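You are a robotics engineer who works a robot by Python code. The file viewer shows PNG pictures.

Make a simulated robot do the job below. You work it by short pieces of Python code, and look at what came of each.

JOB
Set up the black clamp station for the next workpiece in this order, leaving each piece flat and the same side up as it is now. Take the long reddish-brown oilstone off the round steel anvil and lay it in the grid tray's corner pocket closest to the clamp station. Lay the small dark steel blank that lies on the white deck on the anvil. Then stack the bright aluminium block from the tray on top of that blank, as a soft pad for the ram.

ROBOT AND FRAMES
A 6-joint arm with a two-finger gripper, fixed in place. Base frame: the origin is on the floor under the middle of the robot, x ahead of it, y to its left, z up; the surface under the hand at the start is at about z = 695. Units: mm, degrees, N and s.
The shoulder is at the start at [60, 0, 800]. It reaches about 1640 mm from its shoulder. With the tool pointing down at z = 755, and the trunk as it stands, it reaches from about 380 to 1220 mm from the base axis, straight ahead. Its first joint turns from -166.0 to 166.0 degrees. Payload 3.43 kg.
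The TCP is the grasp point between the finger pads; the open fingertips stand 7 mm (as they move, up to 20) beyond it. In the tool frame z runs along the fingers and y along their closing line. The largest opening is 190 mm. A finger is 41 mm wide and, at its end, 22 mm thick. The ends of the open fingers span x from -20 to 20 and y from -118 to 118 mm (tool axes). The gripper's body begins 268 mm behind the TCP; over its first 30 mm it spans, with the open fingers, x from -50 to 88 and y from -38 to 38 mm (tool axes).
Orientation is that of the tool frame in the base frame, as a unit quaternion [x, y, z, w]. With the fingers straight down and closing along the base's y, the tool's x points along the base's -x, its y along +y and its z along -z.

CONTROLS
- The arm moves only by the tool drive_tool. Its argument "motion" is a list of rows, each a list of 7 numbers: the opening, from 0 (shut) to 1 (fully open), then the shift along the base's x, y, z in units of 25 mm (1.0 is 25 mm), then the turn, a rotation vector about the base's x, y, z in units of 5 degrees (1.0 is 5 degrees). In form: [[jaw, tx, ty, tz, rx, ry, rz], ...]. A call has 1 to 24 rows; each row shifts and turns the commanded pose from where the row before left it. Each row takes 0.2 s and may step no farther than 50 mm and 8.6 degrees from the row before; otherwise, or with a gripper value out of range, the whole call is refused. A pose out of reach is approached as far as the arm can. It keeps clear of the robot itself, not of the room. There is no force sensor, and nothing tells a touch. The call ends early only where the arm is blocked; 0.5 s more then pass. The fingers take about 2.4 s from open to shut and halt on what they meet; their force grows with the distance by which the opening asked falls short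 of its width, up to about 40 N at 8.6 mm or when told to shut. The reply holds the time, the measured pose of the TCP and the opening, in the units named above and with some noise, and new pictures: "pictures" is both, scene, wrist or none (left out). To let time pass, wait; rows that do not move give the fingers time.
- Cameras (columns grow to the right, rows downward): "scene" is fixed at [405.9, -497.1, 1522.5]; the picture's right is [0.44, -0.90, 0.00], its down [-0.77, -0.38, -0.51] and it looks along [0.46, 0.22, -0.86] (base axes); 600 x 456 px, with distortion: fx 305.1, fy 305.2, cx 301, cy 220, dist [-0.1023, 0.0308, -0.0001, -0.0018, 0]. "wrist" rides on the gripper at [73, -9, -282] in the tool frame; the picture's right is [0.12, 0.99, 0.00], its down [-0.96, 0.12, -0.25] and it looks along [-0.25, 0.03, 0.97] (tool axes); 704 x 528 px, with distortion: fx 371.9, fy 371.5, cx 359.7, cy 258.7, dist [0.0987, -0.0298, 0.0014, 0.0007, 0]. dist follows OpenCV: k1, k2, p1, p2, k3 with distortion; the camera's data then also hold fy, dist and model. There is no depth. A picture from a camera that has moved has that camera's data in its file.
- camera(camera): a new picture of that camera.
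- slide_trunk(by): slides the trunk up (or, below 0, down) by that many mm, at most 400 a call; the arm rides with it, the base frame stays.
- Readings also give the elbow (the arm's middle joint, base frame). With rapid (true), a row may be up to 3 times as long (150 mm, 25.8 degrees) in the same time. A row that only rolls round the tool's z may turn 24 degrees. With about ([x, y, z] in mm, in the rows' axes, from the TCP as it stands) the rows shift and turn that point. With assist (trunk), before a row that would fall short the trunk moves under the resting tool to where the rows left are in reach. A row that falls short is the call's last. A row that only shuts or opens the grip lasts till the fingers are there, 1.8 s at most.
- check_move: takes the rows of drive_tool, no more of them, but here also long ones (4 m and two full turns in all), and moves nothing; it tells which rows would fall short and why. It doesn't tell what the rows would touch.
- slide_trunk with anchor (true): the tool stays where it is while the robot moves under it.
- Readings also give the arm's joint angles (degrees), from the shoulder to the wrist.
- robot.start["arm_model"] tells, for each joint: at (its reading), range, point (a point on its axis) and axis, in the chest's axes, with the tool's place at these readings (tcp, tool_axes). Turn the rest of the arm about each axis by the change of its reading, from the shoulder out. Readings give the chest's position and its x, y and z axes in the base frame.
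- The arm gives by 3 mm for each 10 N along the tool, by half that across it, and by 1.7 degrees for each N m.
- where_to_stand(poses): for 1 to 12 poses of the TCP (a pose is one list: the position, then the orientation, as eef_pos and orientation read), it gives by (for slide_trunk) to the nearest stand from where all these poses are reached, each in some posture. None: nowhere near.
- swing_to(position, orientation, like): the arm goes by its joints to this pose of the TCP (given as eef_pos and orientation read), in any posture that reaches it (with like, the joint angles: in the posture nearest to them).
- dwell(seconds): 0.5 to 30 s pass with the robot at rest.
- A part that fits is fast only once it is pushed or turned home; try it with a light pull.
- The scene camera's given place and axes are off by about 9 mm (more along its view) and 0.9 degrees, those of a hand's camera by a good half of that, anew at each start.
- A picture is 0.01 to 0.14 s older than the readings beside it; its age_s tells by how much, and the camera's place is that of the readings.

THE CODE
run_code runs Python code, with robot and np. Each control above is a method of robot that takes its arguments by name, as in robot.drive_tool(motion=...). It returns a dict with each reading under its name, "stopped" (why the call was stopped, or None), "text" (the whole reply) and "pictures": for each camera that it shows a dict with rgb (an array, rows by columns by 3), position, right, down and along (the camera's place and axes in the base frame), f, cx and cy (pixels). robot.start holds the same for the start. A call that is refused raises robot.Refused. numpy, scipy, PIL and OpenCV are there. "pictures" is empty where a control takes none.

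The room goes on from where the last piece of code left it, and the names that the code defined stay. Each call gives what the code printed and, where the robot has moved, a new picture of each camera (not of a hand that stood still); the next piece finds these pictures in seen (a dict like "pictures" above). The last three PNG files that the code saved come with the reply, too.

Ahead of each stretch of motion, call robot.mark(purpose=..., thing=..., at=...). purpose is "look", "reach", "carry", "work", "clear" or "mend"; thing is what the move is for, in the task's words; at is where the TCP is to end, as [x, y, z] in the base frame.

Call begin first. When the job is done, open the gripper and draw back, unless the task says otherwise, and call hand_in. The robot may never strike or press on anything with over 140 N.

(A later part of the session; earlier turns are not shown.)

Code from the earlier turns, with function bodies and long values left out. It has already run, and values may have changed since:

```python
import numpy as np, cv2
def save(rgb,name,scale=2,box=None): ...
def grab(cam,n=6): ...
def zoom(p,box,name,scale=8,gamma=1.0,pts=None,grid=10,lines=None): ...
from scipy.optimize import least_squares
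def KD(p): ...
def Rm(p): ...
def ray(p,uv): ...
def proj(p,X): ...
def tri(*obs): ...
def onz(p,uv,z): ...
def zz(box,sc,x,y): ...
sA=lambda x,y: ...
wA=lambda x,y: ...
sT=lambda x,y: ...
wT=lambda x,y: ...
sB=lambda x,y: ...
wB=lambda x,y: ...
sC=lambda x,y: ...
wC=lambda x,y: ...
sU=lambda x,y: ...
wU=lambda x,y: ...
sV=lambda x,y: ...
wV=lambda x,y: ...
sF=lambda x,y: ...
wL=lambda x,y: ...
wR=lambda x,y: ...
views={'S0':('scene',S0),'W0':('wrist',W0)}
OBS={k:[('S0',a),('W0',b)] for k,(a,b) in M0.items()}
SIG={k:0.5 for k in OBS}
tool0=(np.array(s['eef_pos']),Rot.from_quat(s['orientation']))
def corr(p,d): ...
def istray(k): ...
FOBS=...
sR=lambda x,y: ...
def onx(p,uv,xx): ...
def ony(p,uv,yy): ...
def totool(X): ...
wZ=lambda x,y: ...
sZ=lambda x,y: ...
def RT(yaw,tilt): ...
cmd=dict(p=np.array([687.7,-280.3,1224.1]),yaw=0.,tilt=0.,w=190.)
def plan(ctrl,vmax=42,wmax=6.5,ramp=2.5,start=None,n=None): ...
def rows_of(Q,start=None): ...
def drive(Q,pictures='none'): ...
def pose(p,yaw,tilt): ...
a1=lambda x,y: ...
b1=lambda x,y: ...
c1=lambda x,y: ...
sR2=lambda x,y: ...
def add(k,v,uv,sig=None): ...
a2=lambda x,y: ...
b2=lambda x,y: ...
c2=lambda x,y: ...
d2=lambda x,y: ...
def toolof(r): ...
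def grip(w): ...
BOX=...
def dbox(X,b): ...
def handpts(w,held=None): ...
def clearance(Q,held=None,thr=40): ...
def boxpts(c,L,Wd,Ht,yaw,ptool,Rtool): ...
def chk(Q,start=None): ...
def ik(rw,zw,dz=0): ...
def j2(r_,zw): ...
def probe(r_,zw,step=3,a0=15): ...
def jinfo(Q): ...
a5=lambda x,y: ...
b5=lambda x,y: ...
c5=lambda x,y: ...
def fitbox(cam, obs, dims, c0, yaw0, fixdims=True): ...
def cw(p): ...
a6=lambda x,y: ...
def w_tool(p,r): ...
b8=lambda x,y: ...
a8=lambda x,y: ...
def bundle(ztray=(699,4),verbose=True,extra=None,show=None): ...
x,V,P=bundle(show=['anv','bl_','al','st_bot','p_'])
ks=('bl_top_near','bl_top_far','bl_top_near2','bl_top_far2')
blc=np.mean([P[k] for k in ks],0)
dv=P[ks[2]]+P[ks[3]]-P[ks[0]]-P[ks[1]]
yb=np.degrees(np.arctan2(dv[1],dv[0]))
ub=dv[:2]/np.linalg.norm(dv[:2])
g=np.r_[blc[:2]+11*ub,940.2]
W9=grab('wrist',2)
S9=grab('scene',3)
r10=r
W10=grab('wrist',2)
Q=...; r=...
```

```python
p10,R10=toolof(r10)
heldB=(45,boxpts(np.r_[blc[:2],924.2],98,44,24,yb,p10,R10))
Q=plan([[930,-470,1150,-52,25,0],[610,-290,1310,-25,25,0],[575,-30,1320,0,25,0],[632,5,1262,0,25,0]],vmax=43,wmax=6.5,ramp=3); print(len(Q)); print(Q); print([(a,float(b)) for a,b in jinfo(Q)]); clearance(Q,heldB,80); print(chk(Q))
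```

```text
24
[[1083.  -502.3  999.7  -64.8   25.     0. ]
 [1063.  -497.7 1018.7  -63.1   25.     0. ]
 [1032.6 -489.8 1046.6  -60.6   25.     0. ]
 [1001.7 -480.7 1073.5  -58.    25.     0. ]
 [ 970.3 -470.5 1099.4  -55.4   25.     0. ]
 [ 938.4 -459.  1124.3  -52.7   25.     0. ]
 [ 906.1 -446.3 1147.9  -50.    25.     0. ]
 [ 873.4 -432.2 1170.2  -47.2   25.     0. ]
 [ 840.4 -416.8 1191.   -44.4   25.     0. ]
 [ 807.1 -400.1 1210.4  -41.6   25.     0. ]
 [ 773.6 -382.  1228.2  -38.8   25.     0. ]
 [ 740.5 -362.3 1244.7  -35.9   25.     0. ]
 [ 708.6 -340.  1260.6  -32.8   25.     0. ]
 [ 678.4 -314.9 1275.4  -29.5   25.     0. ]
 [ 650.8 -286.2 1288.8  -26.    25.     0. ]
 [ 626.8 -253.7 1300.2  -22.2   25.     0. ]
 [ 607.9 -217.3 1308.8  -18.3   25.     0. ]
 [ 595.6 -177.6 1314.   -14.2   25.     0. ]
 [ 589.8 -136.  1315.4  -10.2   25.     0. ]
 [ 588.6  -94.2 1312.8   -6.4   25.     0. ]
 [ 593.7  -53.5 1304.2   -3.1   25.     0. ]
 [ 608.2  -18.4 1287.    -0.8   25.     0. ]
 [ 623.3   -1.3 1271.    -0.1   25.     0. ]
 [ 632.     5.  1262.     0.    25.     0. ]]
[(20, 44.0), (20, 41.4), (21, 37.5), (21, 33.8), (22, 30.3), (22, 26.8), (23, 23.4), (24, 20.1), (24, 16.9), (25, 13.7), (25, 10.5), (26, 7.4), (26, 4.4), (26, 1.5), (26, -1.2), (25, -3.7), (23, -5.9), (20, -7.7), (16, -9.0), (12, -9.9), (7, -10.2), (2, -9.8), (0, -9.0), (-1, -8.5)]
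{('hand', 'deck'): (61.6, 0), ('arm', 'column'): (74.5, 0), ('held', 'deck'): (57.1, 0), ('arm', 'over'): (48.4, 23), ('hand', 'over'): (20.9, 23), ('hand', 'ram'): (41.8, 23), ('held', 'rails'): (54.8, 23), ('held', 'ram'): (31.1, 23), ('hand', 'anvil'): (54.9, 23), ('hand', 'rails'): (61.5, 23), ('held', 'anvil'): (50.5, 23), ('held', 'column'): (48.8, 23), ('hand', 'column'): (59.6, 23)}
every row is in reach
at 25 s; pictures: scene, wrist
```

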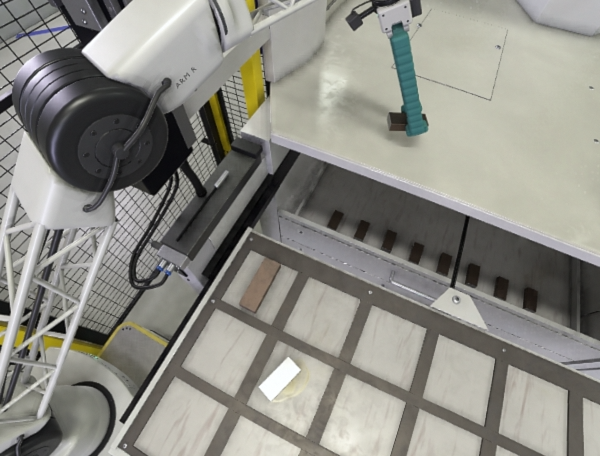

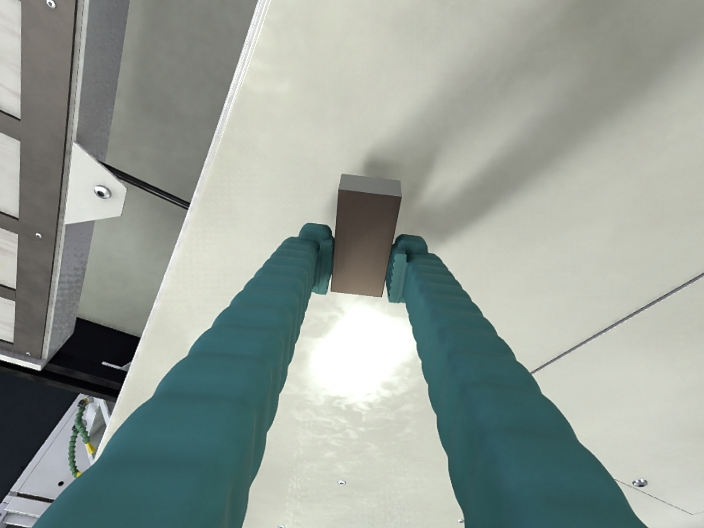

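```python
Q=plan([[930,-470,1150,-52,25,0],[615,-290,1325,-25,25,0],[585,-50,1345,-2,25,0],[605,5,1325,0,25,0]],vmax=42,wmax=6.5,ramp=3); print(len(Q)); print([(a,float(b)) for a,b in jinfo(Q)]); clearance(Q,heldB,80); t=chk(Q); print(t)
if t.startswith('every') and len(Q)<=24:
    r=drive(Q); r12=r
    W12=grab('wrist',3); S12=grab('scene',3)
    zoom(W12,(280,140,450,330),'a.png',6,0.6,grid=10)
```

```text
24
[(20, 44.1), (20, 41.5), (21, 37.7), (21, 34.1), (22, 30.7), (22, 27.3), (23, 24.0), (23, 20.8), (24, 17.7), (25, 14.6), (25, 11.6), (25, 8.6), (26, 5.8), (26, 3.0), (26, 0.4), (25, -2.0), (24, -4.2), (21, -6.0), (18, -7.3), (14, -8.3), (9, -9.0), (4, -9.2), (1, -9.1), (-1, -8.9)]
{('hand', 'deck'): (61.4, 0), ('arm', 'column'): (74.5, 0), ('held', 'deck'): (56.9, 0), ('arm', 'over'): (52.5, 4), ('hand', 'over'): (27.3, 19), ('hand', 'rails'): (72.6, 23), ('held', 'rails'): (61.9, 23), ('hand', 'ram'): (63.6, 23), ('held', 'ram'): (52.8, 23), ('held', 'column'): (75.8, 23)}
every row is in reach
t 30.3 pos [605.4, 5.5, 1325.7] err [0.4 0.5 0.7] rot err [-0.14, -0.29, 0.09] w 45.2 J [-0.9, -12.5, 0.0, 84.9, -0.5, 82.2, 0.8] elbow [-46.7, -2.0, 1500.5] trunk [-175.0, 65.0] stopped None
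at 30 s; pictures: scene, wrist, a.png
```

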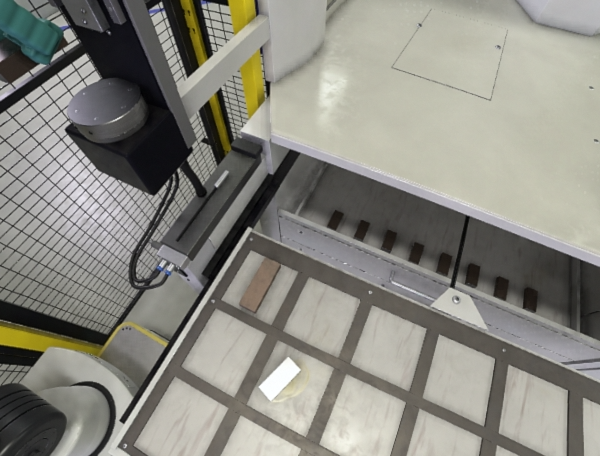

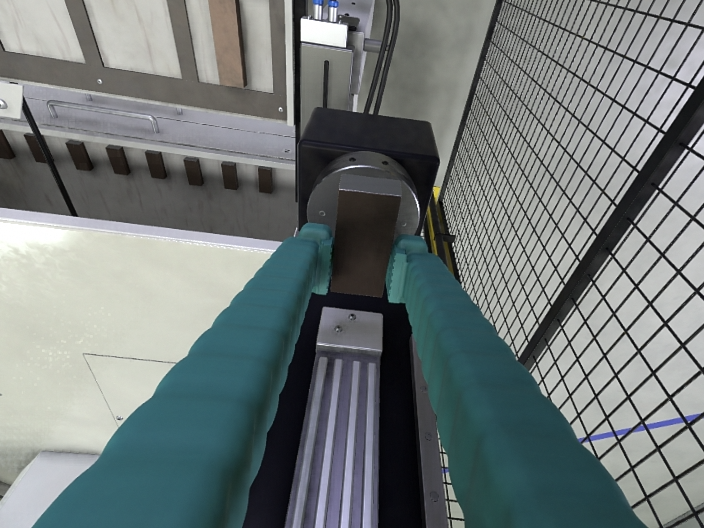

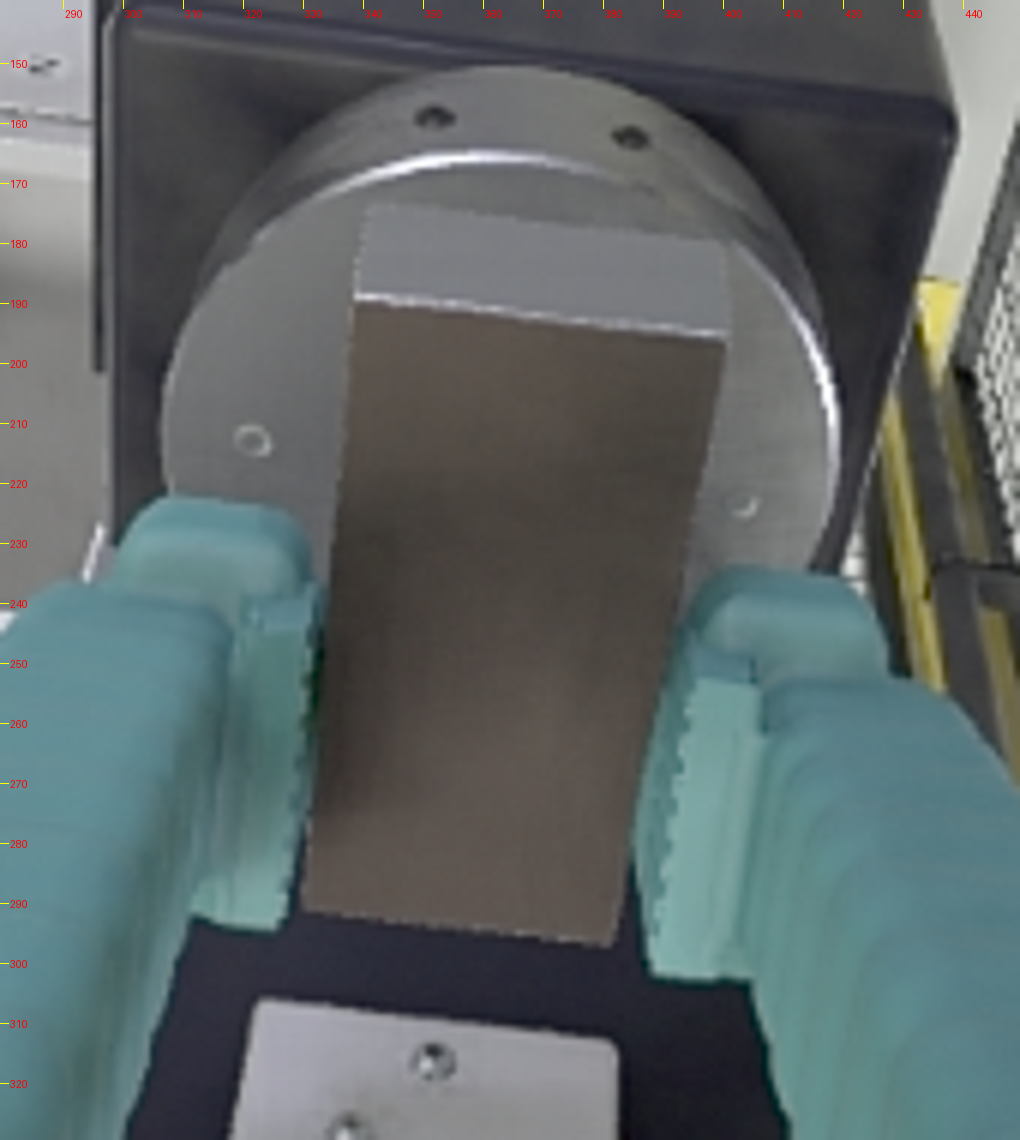

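```python
a12=lambda x,y:zz((280,140),6,x,y); C12=cw(W12)
h=[onz(C12,a12(*q),1182.2) for q in[(252,441),(742,503)]]; print(h,np.mean(h,0))
dB=np.array([98,44.2,24.2])
c,Rb=fitbox(C12,{(-1,-1,1):a12(354,296),(-1,1,1):a12(728,336),(-1,-1,-1):a12(370,202),(-1,1,-1):a12(722,243),(1,-1,1):a12(303,908),(1,1,1):a12(613,946)},dB,[592,5,1310],0)
p12,R12=toolof(r12); print('offset',c-p12,'from grasp',RT(0,25).apply(R10.inv().apply(np.r_[blc[:2],924.2]-p10)))
a9=lambda x,y:zz((300,160),6,x,y)
c9,_=fitbox(cw(W10),{(-1,-1,1):a9(229,178),(-1,1,1):a9(612,220),(-1,-1,-1):a9(249,85),(-1,1,-1):a9(603,126),(1,-1,1):a9(186,789),(1,1,1):a9(492,823)},dB,[1098,-497,924],yb)
print(onx(C12,(340,527),600),onx(C12,(340,527),620))
```

```text
[array([ 657. ,  -42.9, 1182.2]), array([ 657.4,   53.6, 1182.2])] [ 657.2    5.3 1182.2]
box [ 595.2    4.4 1308.6   -0.2   -1.5    0.4] res 0.46 sd [0.6 0.2 0.9 0.5 0.4 0.2]
offset [-10.2  -1.1 -17.1] from grasp [-12.9  -1.  -16.4]
box [1098.1 -497.6  924.8   -0.2    0.     0.3] res 0.27 sd [0.3 0.6 0.9 0.4 0.5 0.2]
[ 600.     4.6 1498.3] [ 620.     5.6 1492.5]
at 30 s; pictures: none, as the robot has not moved
```

```python
robot.mark(purpose='carry',thing='steel blank',at=[668,6,1209.5])
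Q=plan([[655,6,1255,0,25,0],[668,6,1232,0,25,0],[668,6,1209.4,0,25,0]],vmax=22,ramp=4); print(Q); clearance(Q,heldB,30); print(chk(Q))
r=drive(Q); r13=r
W13=grab('wrist',3); S13=grab('scene',3)
zoom(W13,(280,140,450,330),'a.png',6,0.6,grid=10)
zoom(S13,(40,40,170,150),'b.png',9,0.6)
```

```text
[[ 607.8    5.1 1321.1    0.    25.     0. ]
 [ 613.4    5.2 1313.3    0.    25.     0. ]
 [ 621.7    5.3 1301.6    0.    25.     0. ]
 [ 632.8    5.5 1285.9    0.    25.     0. ]
 [ 643.7    5.7 1270.2    0.    25.     0. ]
 [ 654.6    5.9 1254.4    0.    25.     0. ]
 [ 664.1    6.  1237.8    0.    25.     0. ]
 [ 667.2    6.  1223.8    0.    25.     0. ]
 [ 667.9    6.  1214.2    0.    25.     0. ]
 [ 668.     6.  1209.4    0.    25.     0. ]]
{('hand', 'over'): (0.0, 5), ('held', 'ram'): (16.8, 4), ('hand', 'ram'): (23.5, 6), ('arm', 'over'): (12.4, 9), ('held', 'column'): (12.8, 9), ('hand', 'column'): (23.6, 9), ('held', 'anvil'): (0.0, 9), ('hand', 'anvil'): (2.3, 9)}
every row is in reach
t 32.6 pos [667.6, 7.0, 1212.8] err [-0.4  1.   3.4] rot err [-0.02, 0.04, 0.11] w 45.2 J [-0.8, -9.9, 0.0, 95.9, -0.3, 69.0, 0.8] elbow [-18.2, 0.5, 1503.2] trunk [-175.0, 65.0] stopped None
at 33 s; pictures: scene, wrist, a.png, b.png
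```

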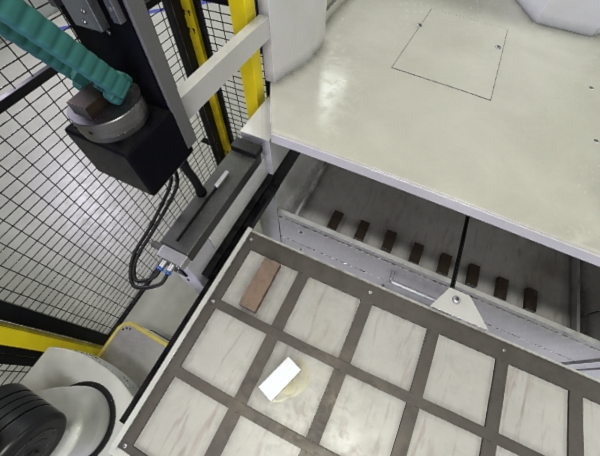

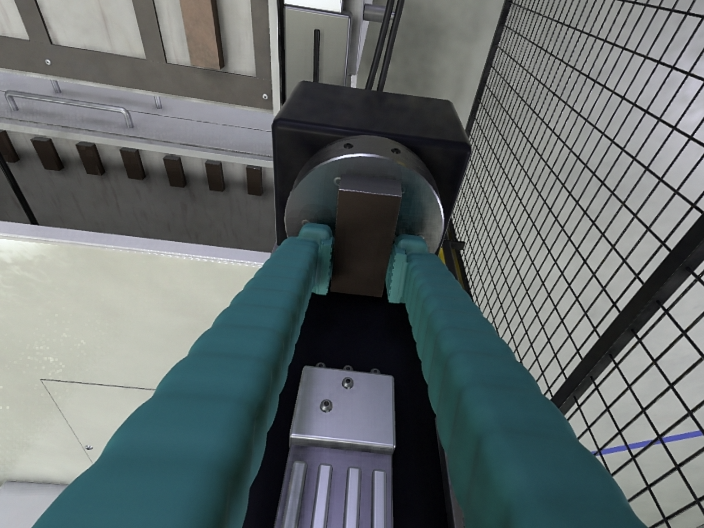

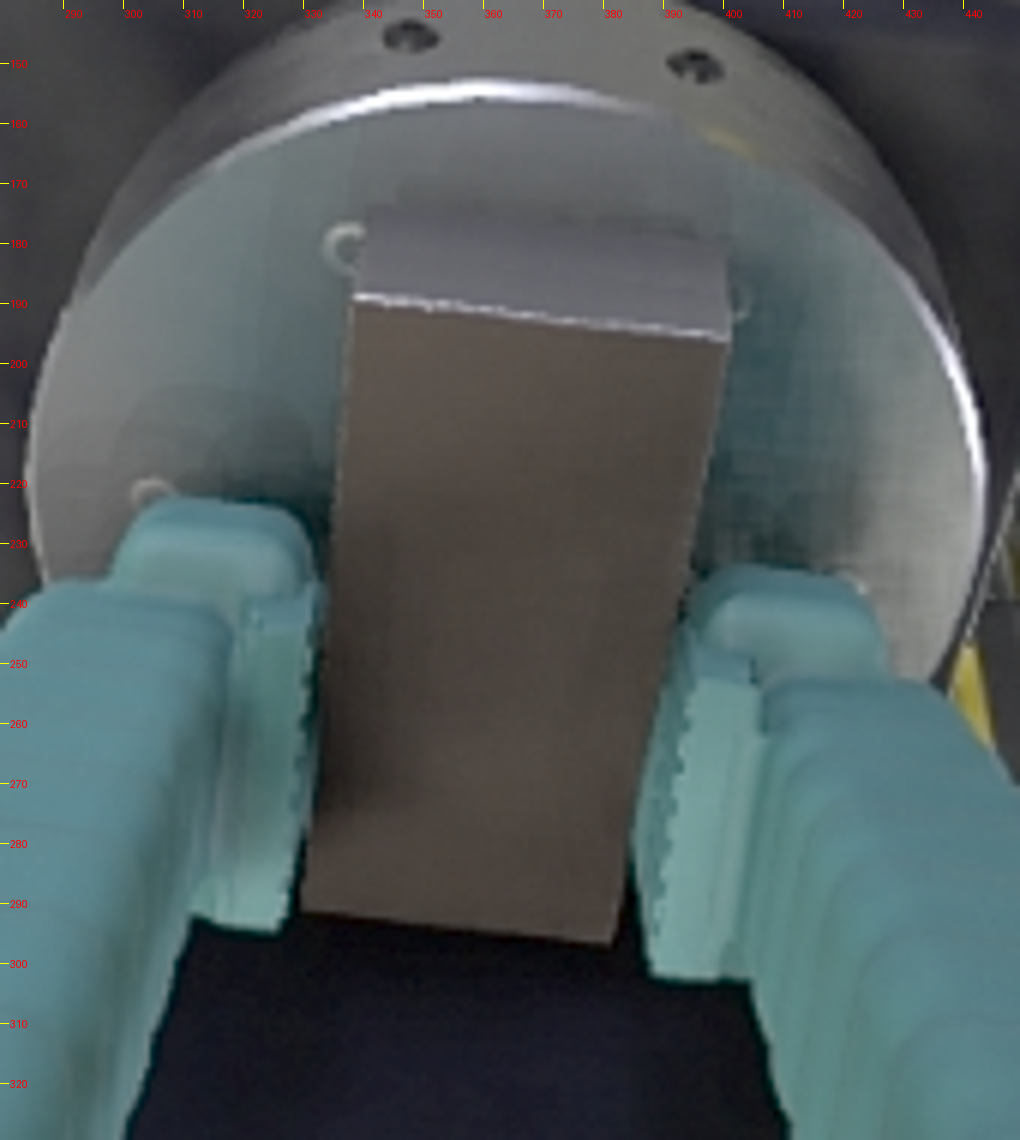

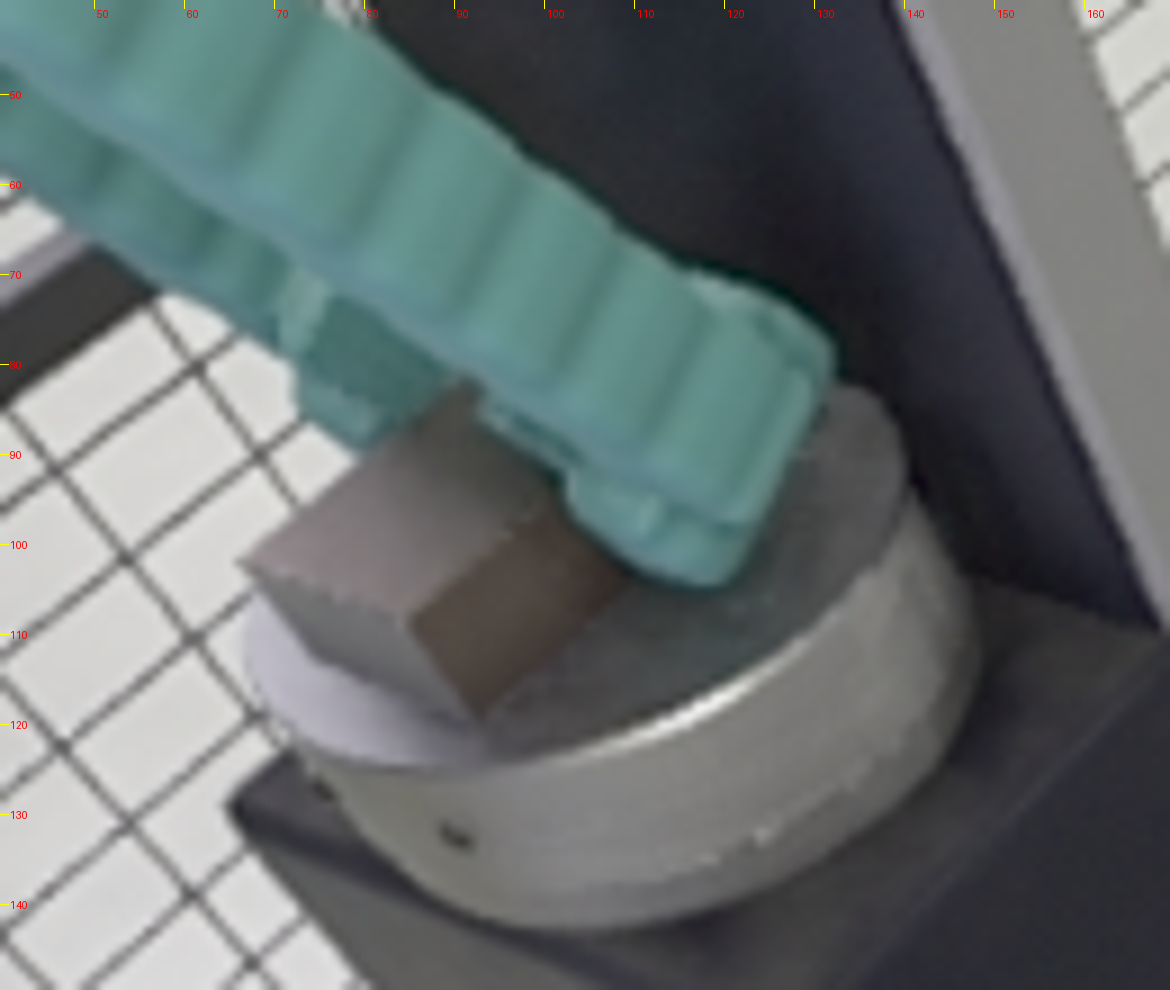

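```python
alc=np.mean([P[k] for k in('al1','al2','al3','al4')],0); dv=P['al1']+P['al2']-P['al3']-P['al4']; ya=np.degrees(np.arctan2(dv[1],dv[0])); ua=dv[:2]/np.linalg.norm(dv[:2]); print(alc,ya)
preA=np.r_[alc[:2]+11*ua,724]+np.array([0,0,75]); print(preA)
st=dict(cmd); st['w']=74
BOX['blank']=(607,706,-18,28,1183,1208)
Q=plan([[642,6,1268,0,25,74],[635,-60,1290,0,25,75],[700,-260,1220,0,22,78],[620,-400,900,-8,23,80],[450,-455,850,ya,25,80],[*preA,ya,25,80]],vmax=48,wmax=7,ramp=2,start=st); print(len(Q)); print(Q); print([(a,float(b)) for a,b in jinfo(Q)]); clearance(Q,None,80); print(chk(Q))
```

```text
[ 410.2 -448.6  720.3] -19.84918259253267
[ 420.5 -452.3  799. ]
20
[[ 658.5    4.7 1230.9    0.    25.    74. ]
 [ 641.7  -12.4 1270.4    0.    25.    74.3]
 [ 640.1  -56.3 1281.2    0.    24.8   74.9]
 [ 650.  -101.5 1273.     0.    24.3   75.6]
 [ 662.7 -144.9 1260.1    0.    23.7   76.3]
 [ 675.1 -186.9 1243.    -0.1   23.1   76.9]
 [ 681.3 -225.  1216.4   -0.5   22.7   77.5]
 [ 681.6 -257.7 1182.7   -1.1   22.5   78. ]
 [ 677.5 -285.3 1144.8   -2.    22.4   78.4]
 [ 670.3 -308.6 1104.6   -2.9   22.4   78.7]
 [ 660.8 -328.6 1063.1   -3.9   22.5   79. ]
 [ 649.1 -347.1 1021.5   -5.    22.6   79.2]
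 [ 634.1 -365.9  981.    -6.4   22.8   79.5]
 [ 614.5 -384.7  942.7   -8.    23.1   79.7]
 [ 588.4 -403.4  908.4  -10.1   23.4   79.9]
 [ 553.5 -420.8  882.3  -12.6   23.8   80. ]
 [ 511.3 -434.9  867.1  -15.5   24.3   80. ]
 [ 470.1 -446.   847.5  -18.    24.7   80. ]
 [ 434.2 -452.2  818.   -19.6   25.    80. ]
 [ 420.5 -452.3  799.   -19.8   25.    80. ]]
[(-1, -7.0), (2, -7.6), (8, -7.0), (14, -5.5), (18, -3.5), (22, -1.4), (26, 0.0), (29, 0.9), (31, 1.5), (34, 1.9), (36, 2.3), (38, 2.8), (40, 3.3), (43, 3.9), (46, 4.2), (49, 3.9), (54, 2.8), (58, 2.2), (62, 2.5), (64, 3.2)]
{('hand', 'base'): (74.9, 0), ('hand', 'anvil'): (24.9, 0), ('hand', 'column'): (29.7, 4), ('hand', 'rails'): (35.5, 4), ('hand', 'ram'): (25.5, 3), ('hand', 'over'): (0.0, 0), ('hand', 'bar'): (62.2, 6), ('hand', 'blank'): (13.7, 0), ('arm', 'over'): (21.9, 0), ('hand', 'tray'): (74.3, 19)}
every row is in reach
at 33 s; pictures: scene, wrist
```

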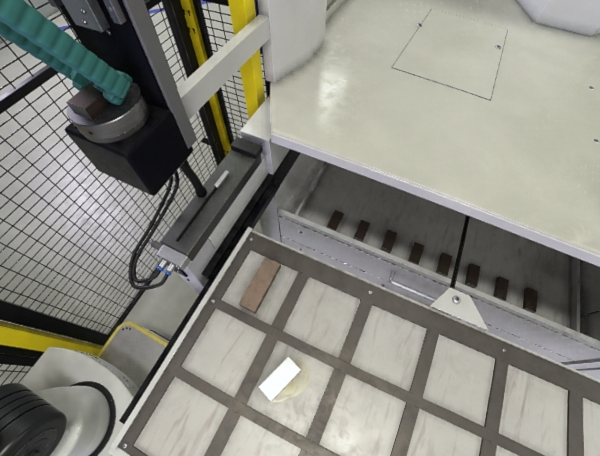

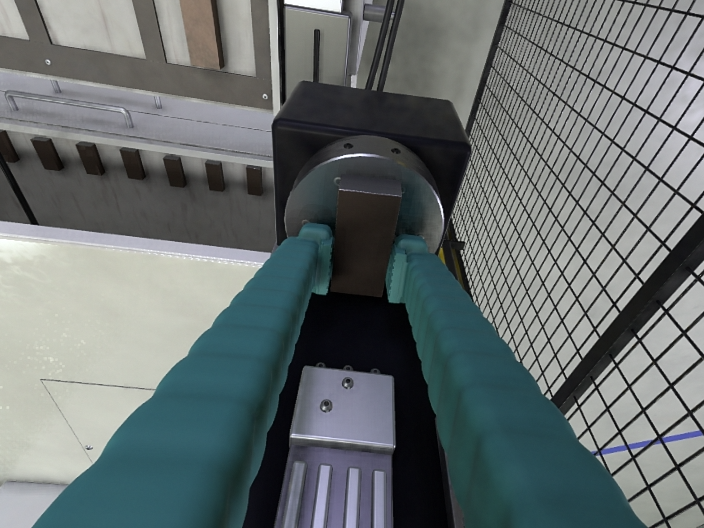

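```python
Q=plan([[640,6,1266,0,25,74],[605,-50,1290,0,25,75],[650,-190,1255,0,23,77],[705,-290,1170,0,22,78],[615,-405,890,-8,23,80],[450,-455,845,ya,25,80],[*preA,ya,25,80]],vmax=47,wmax=7,ramp=3,start=st); print(len(Q)); print(Q[:10]); print([(a,float(b)) for a,b in jinfo(Q)]); clearance(Q[2:],None,80); t=chk(Q); print(t)
if t.startswith('every') and len(Q)<=24:
    robot.mark(purpose='clear',thing='steel blank',at=[float(a) for a in Q[2,:3]])
    r=grip(74)
    W14=grab('wrist',2); r14=r
    if r['gripper_width']>66:
        robot.mark(purpose='reach',thing='aluminium block',at=[420,-452,724])
        r=drive(Q); r15=r
        W15=grab('wrist',3); S15=grab('scene',3)
        zoom(W14,(280,140,450,330),'a.png',5,0.6,grid=10)
        zoom(W15,(270,170,460,380),'b.png',6,1,grid=10)
        zoom(S15,(40,40,170,150),'c.png',9,0.6)
```

```text
22
[[ 661.     5.5 1223.1    0.    25.    74. ]
 [ 646.1    0.9 1249.5    0.    25.    74.1]
 [ 621.7  -23.3 1278.5    0.    25.    74.5]
 [ 615.6  -67.7 1282.1    0.    24.7   75.2]
 [ 625.1 -112.1 1274.4    0.    24.1   75.9]
 [ 639.2 -154.2 1262.     0.    23.5   76.5]
 [ 654.9 -193.7 1244.2    0.    23.    77. ]
 [ 671.9 -229.6 1220.9    0.    22.6   77.4]
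 [ 685.8 -261.1 1190.7   -0.2   22.3   77.7]
 [ 687.5 -287.4 1153.    -0.8   22.3   78.1]]
[(-1, -6.9), (0, -7.7), (3, -8.9), (10, -8.7), (16, -7.0), (20, -4.9), (24, -2.6), (27, -0.3), (29, 1.6), (31, 2.5), (33, 2.9), (35, 3.2), (37, 3.5), (39, 3.9), (42, 4.4), (44, 4.7), (48, 4.6), (51, 3.8), (56, 2.8), (60, 2.4), (63, 2.8), (64, 3.2)]
{('hand', 'anvil'): (65.9, 3), ('hand', 'column'): (54.4, 3), ('hand', 'rails'): (58.5, 3), ('hand', 'ram'): (47.4, 0), ('hand', 'over'): (23.8, 2), ('hand', 'blank'): (47.6, 0), ('arm', 'over'): (51.2, 3), ('hand', 'bar'): (72.0, 5), ('hand', 'tray'): (74.3, 19)}
every row is in reach
t 33.8 pos [667.5, 7.7, 1209.0] err [-0.5  1.7 -0.4] rot err [-0.02, 0.18, 0.11] w 73.9 J [-0.9, -10.0, 0.0, 96.3, -0.4, 68.7, 0.8] elbow [-18.2, 0.5, 1503.2] trunk [-175.0, 65.0] stopped None
t 38.7 pos [421.5, -452.0, 797.9] err [ 1.   0.3 -1.1] rot err [-0.1, -0.07, 0.02] w 78.9 J [63.5, -0.1, 0.0, 135.8, 35.3, 30.4, -72.3] elbow [80.6, -40.5, 1509.4] trunk [-175.0, 65.0] stopped None
at 39 s; pictures: scene, wrist, a.png, b.png, c.png
```

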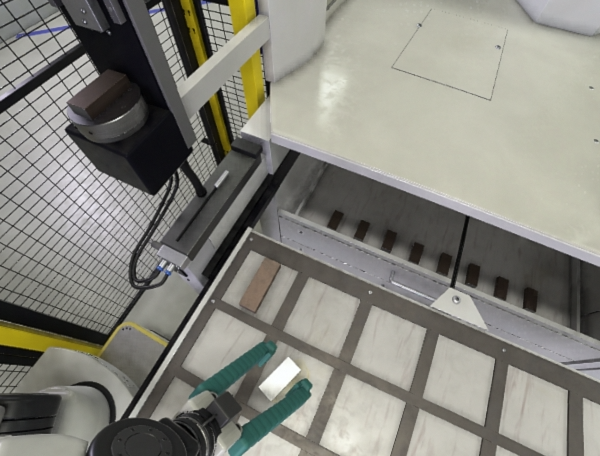

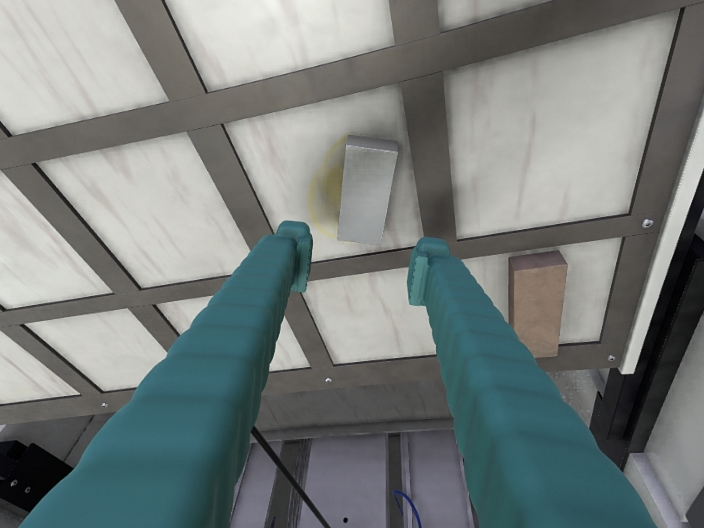

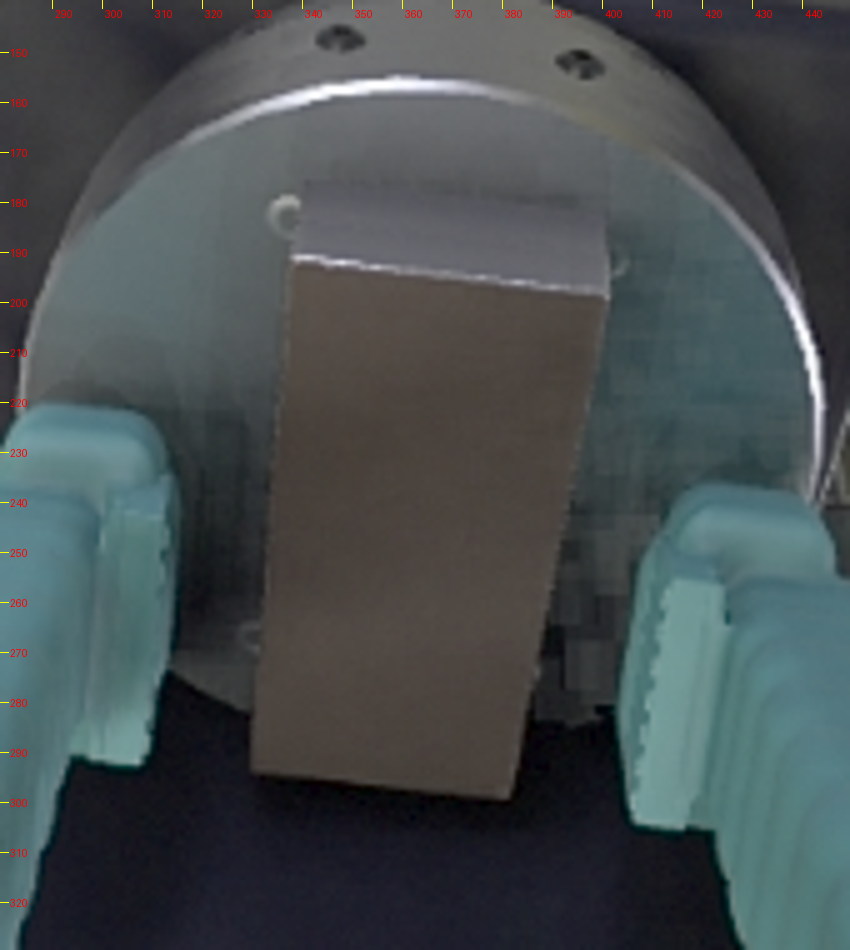

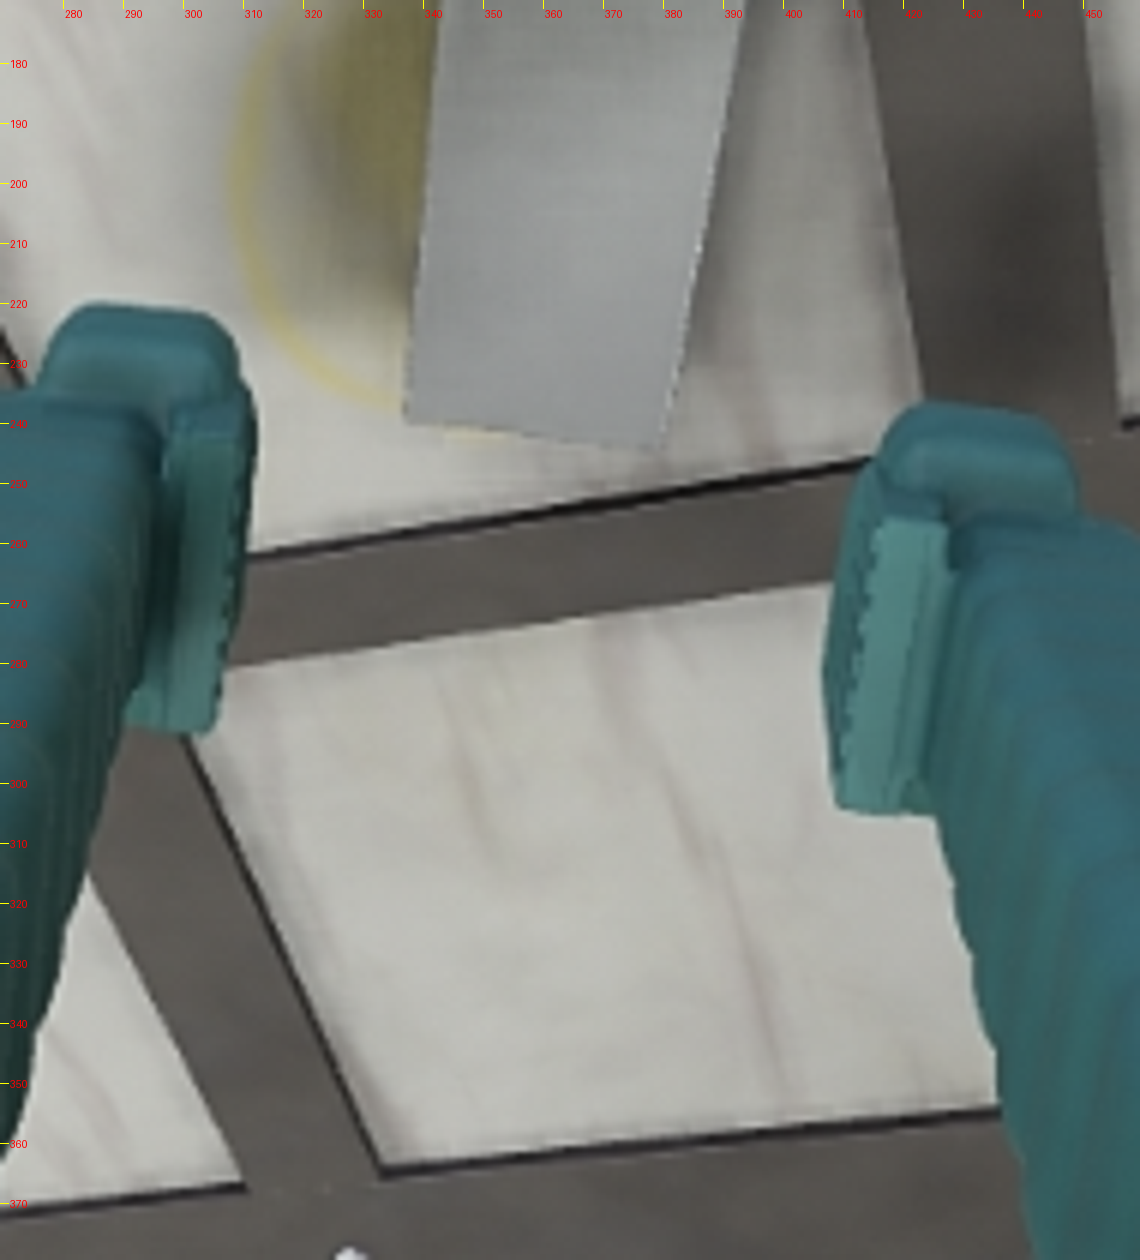

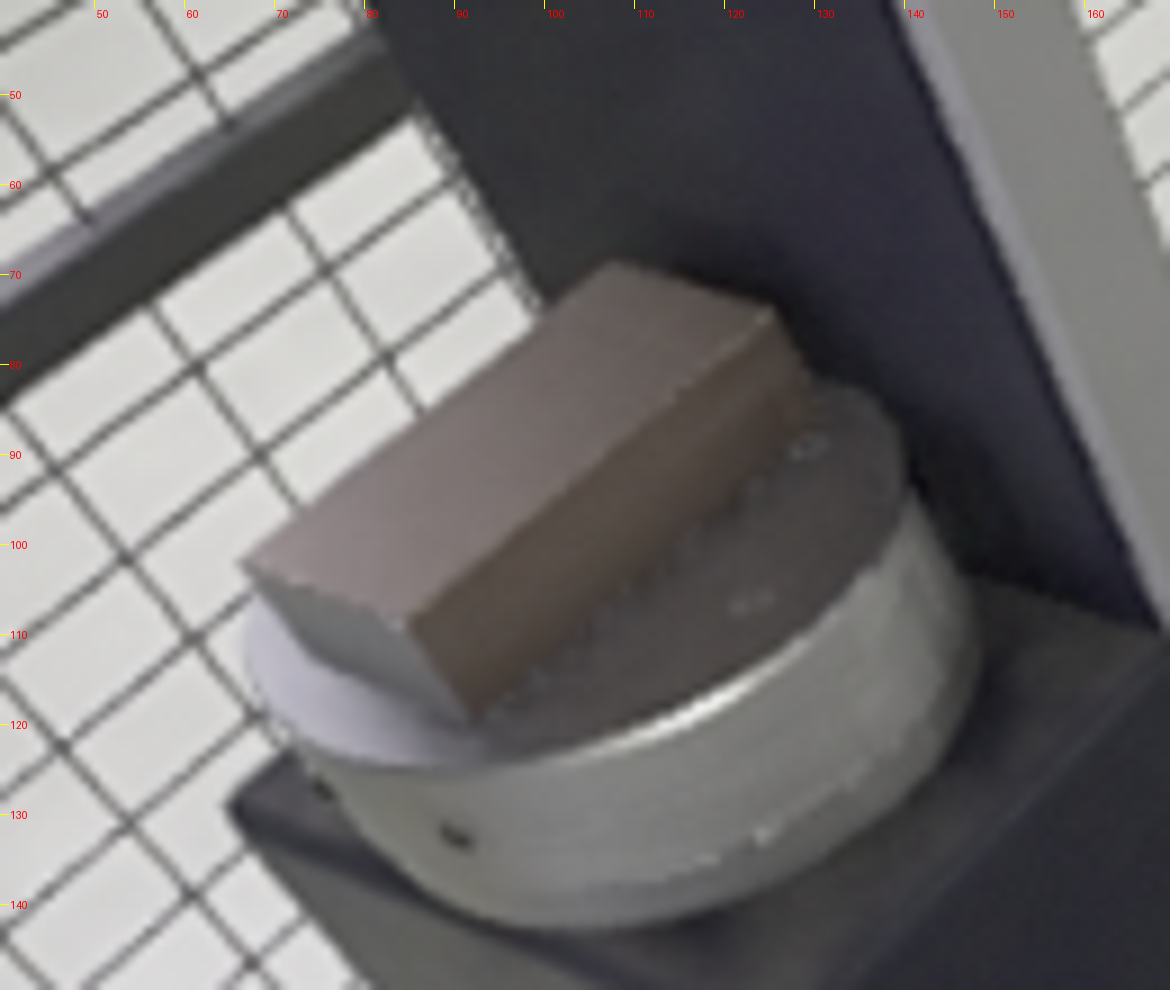

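```python
zoom(W15,(320,120,420,255),'a.png',9,1,grid=10)
zoom(W15,(380,200,680,400),'b.png',4.8,0.8,grid=20)
zoom(W15,(0,220,400,430),'c.png',3.6,0.8,grid=20)
```

```text
at 39 s; pictures: a.png, b.png, c.png
```

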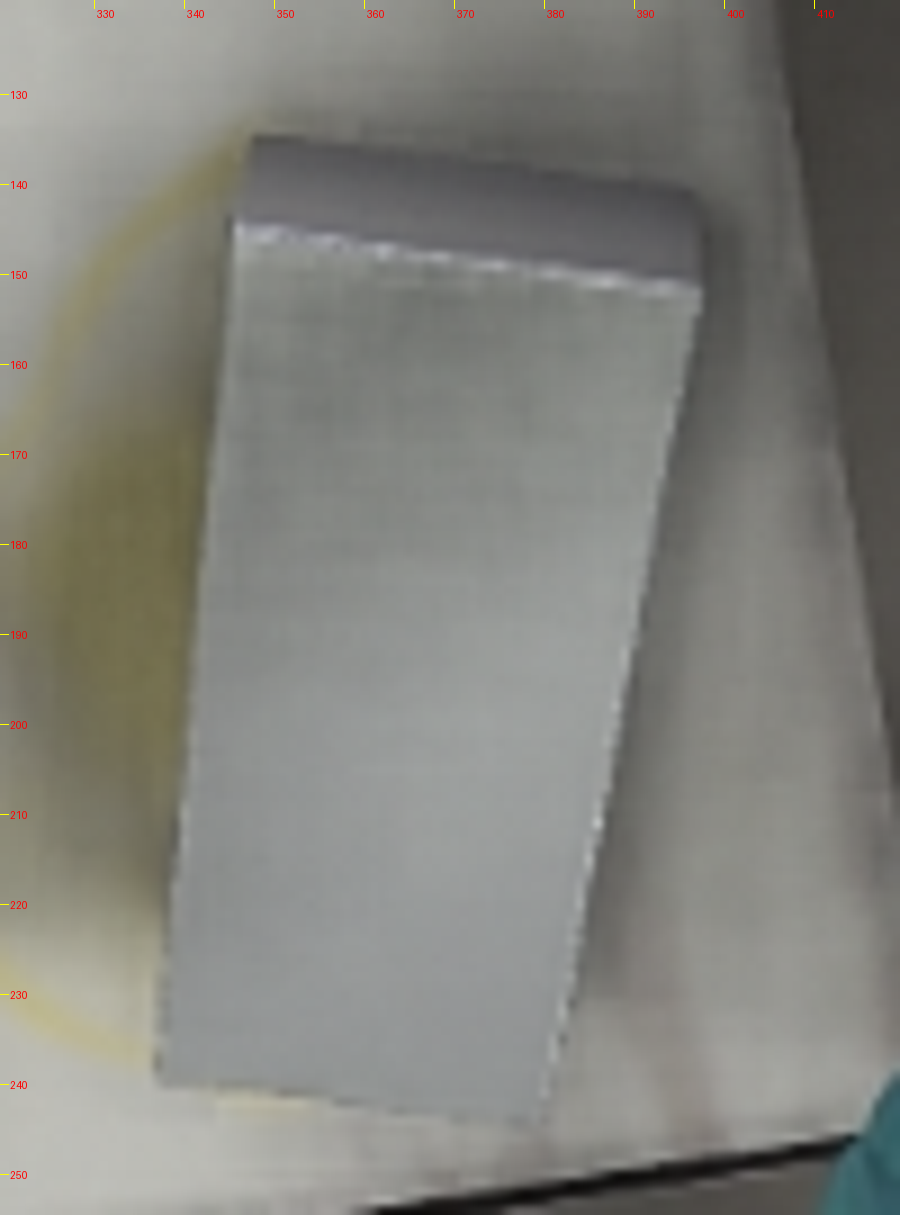

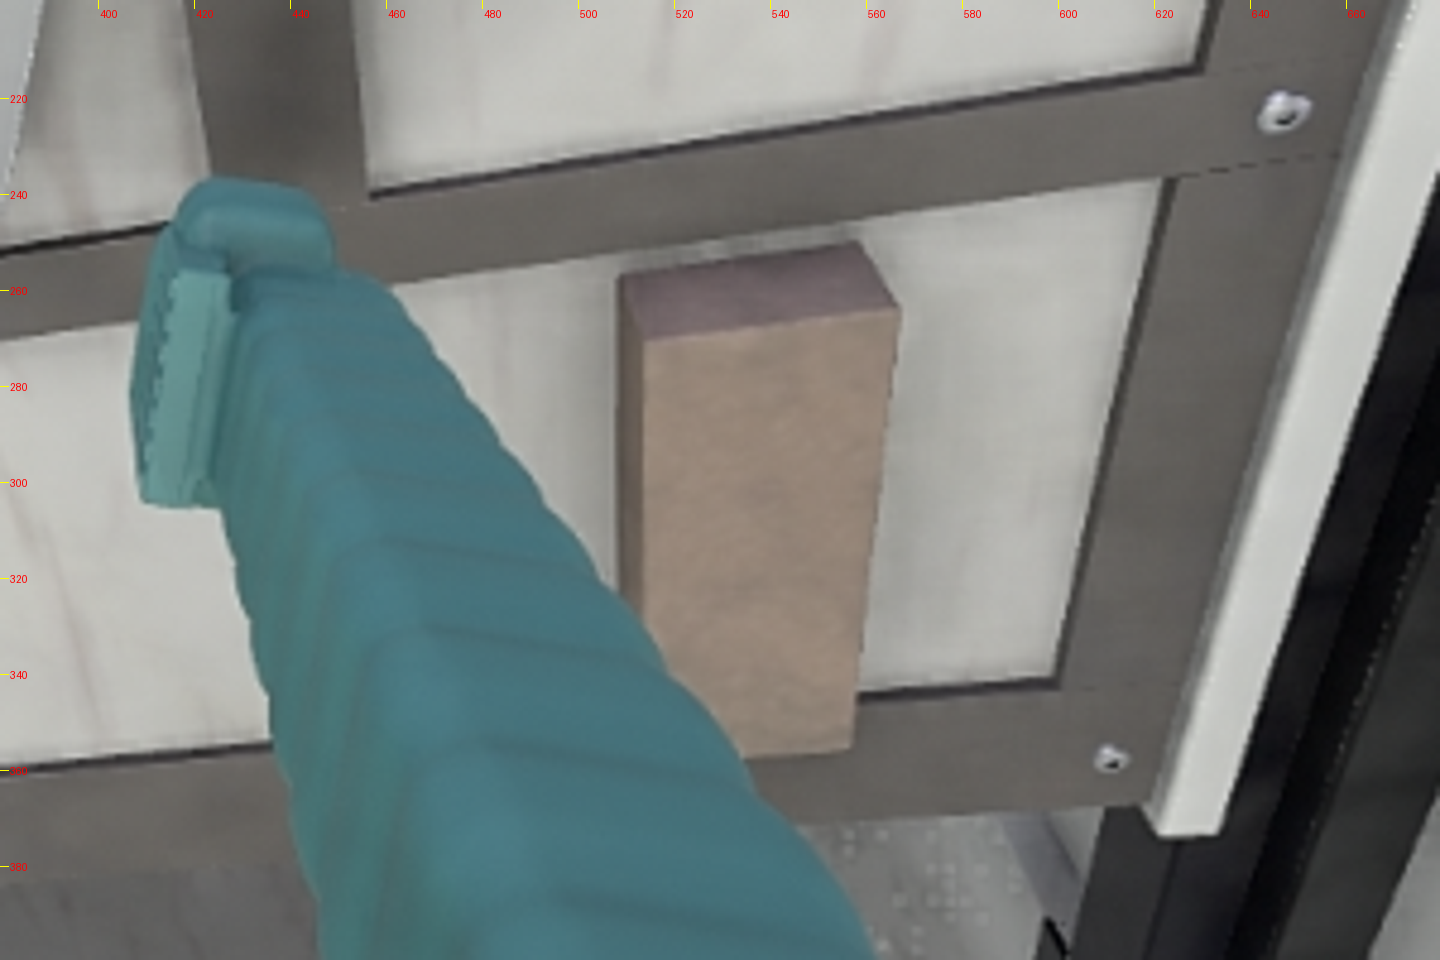

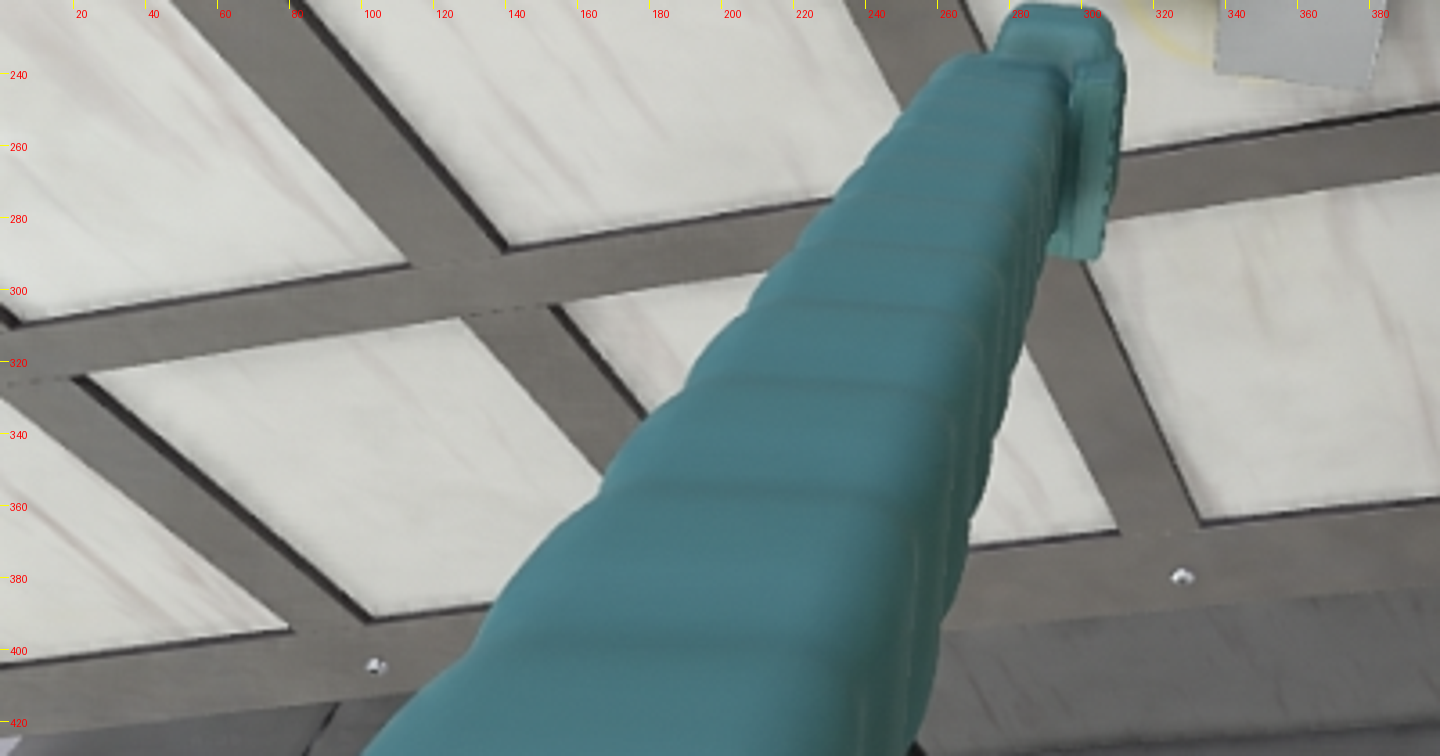

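```python
views['W15']=('wrist',W15); views['W14']=('wrist',W14)
a15=lambda x,y:zz((320,120),9,x,y); b15=lambda x,y:zz((380,200),4.8,x,y); c15=lambda x,y:zz((0,220),3.6,x,y); a14=lambda x,y:zz((280,140),5,x,y); s15=lambda x,y:zz((40,40),9,x,y)
for k,q in dict(al3=(232,228),al4=(704,293),al2=(154,1084),al1=(541,1127)).items(): add(k,'W15',a15(*q))
for k,q in dict(screw2=(1284,112),screw1=(1111,759),t_a=(1205,74),t_b=(371,199),p_d=(1177,178),p_a=(1061,689)).items(): add(k,'W15',b15(*q))
for k,q in dict(screw3=(1182,577),screw4=(375,666),q_b=(1199,526),r_a=(1122,535),r_c=(548,306),s_d=(460,317),s_c=(70,377),s_b=(367,624)).items(): add(k,'W15',c15(*q))
for k,qw,qs in [('B1',(291,258),(409,624)),('B2',(610,296),(236,563)),('B3',(250,772),(773,312)),('B4',(511,800),(612,259))]:
    add(k,'W14',a14(*qw)); add(k,'S0',s15(*qs))
add('anv_side','W14',a14(340,39)); add('anv_hole','W14',a14(290,215),0.7)
x,V,P=bundle(show=['anv','al','B','p_','st_bot'])
print('block bottom',[onx(V['W15'],a15(251,136),P['al3'][0])])
dA=np.array([np.linalg.norm(P['al1']+P['al2']-P['al3']-P['al4'])/2,np.linalg.norm(P['al1']-P['al2']+P['al4']-P['al3'])/2]); print(dA)
```

```text
cost 52.51297369759581 270
[4.1, 1.91, -5.74, -0.76, 0.66, 0.34, -0.48, -0.52, -2.88, 0.33, 0.03, -0.18, 699.97, 18.26, 86.65, -36.66]
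[1.37, 1.65, 1.52, 0.1, 0.1, 0.07, 0.55, 1.03, 1.37, 0.07, 0.07, 0.08, 1.71, 0.44, 0.71, 2.34]
W0 [-0.04, 0.18, 0.08, 0.05, -0.01, -0.07]
W1 [0.03, 0.23, 0.07, 0.03, 0.02, -0.06]
W2 [0.03, -0.79, -0.31, 0.0, 0.1, 0.04]
W5 [-0.14, -0.11, 0.3, 0.0, -0.05, 0.05]
W8 [-0.44, 0.52, -0.06, -0.02, -0.06, -0.05]
W15 [0.56, 0.3, -0.1, -0.08, 0.01, 0.06]
W14 [0.12, -0.38, -0.06, 0.05, 0.02, 0.0]
st_bot_near [ 628.7  -69.2 1183. ] [0.6 0.5 1.6] [0.4, 0.1, 0.4, 0.2]
st_bot_far [ 678.   -69.6 1183.4] [0.9 1.5 2.4] [0.0, 0.0]
anv_hole [ 614.8  -18.6 1182.3] [0.7 0.6 1.6] [0.4, 0.4, 0.3, 0.3]
p_a [ 680.8 -210.9  700. ] [0.8 0.7 1.8] [0.2, 0.4, 0.4, 0.1, 0.2]
p_b [ 681.  -368.2  700.3] [0.7 0.6 1.8] [0.2, 0.7, 0.6, 0.5, 0.3]
p_c [ 514.5 -368.6  699.9] [0.7 0.6 1.8] [0.7, 0.3, 0.3, 0.2]
p_d [ 514.9 -211.2  699.9] [0.7 0.7 1.7] [0.2, 0.3, 0.5, 0.4, 0.1]
al1 [ 463.8 -445.6  719.8] [0.7 0.6 1.8] [0.3, 0.1, 0.1, 0.3]
al2 [ 449.6 -487.2  719.7] [0.9 0.8 2. ] [0.4, 0.3, 0.3]
al3 [ 355.1 -453.2  721.2] [0.8 0.7 2.1] [0.3, 0.1, 0.1]
al4 [ 370.6 -411.6  720.7] [0.8 0.7 2.1] [0.2, 0.1, 0.1]
st_bot_nearL [ 628.1   80.  1184.2] [1.  0.8 1.9] [0.5, 0.5, 0.1]
anv_side [ 592.8  -14.3 1167. ] [0.8 0.6 1.8] [0.4, 0.1, 0.2]
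anv_hole2 [ 614.1   29.3 1183.4] [3.8 1.  6.4] [0.1, 0.2]
al1b [ 464.2 -445.5  696.6] [1.4 0.7 3.1] [0.0, 0.1]
B1 [ 608.8  -16.6 1205.8] [0.9 0.7 1.8] [0.0, 0.0]
B2 [ 607.7   27.8 1206.8] [0.9 0.8 1.9] [0.1, 0.3]
B3 [ 706.9  -16.1 1207.5] [1.2 0.8 1.8] [0.1, 0.2]
B4 [ 706.8   29.  1207.1] [1.3 0.9 1.9] [0.1, 0.2]
block bottom [array([ 355.1, -453.3,  698.3])]
[99.7 44.1]
at 39 s; pictures: none, as the robot has not moved
```

```python
alc=np.mean([P[k] for k in('al1','al2','al3','al4')],0); dv=P['al1']+P['al2']-P['al3']-P['al4']; ya=np.degrees(np.arctan2(dv[1],dv[0])); ua=dv[:2]/np.linalg.norm(dv[:2]); print(alc,ya)
g=np.r_[alc[:2]+11*ua-[0.5,0],725.4]
Q=plan([[g[0],g[1],750,ya,25,66],[*g,ya,25,64]],vmax=20,ramp=2.5); print(Q); t=chk(Q); print(t)
robot.mark(purpose='reach',thing='aluminium block',at=[float(a) for a in g])
if t.startswith('every'):
    r=drive(Q); r16=r
    W16=grab('wrist',2); S16=grab('scene',3)
    zoom(W16,(270,140,460,330),'a.png',6,0.8,grid=10)
    zoom(S16,(235,340,325,430),'b.png',10,1)
```

```text
[ 409.8 -449.4  720.4] -19.894832558785872
[[ 420.4 -452.4  792.3  -19.9   25.    78.1]
 [ 420.2 -452.6  778.9  -19.9   25.    74.5]
 [ 419.9 -452.9  762.2  -19.9   25.    70.4]
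 [ 419.7 -453.   745.5  -19.9   25.    66.8]
 [ 419.6 -453.1  732.1  -19.9   25.    64.7]
 [ 419.6 -453.1  725.4  -19.9   25.    64. ]]
every row is in reach
t 40.4 pos [421.3, -453.2, 724.9] err [ 1.7 -0.1 -0.5] rot err [0.01, 0.03, 0.2] w 64.4 J [63.7, 5.4, 0.0, 140.7, 49.3, 22.8, -88.2] elbow [108.8, -100.1, 1500.7] trunk [-175.0, 65.0] stopped None
at 40 s; pictures: scene, wrist, a.png, b.png
```

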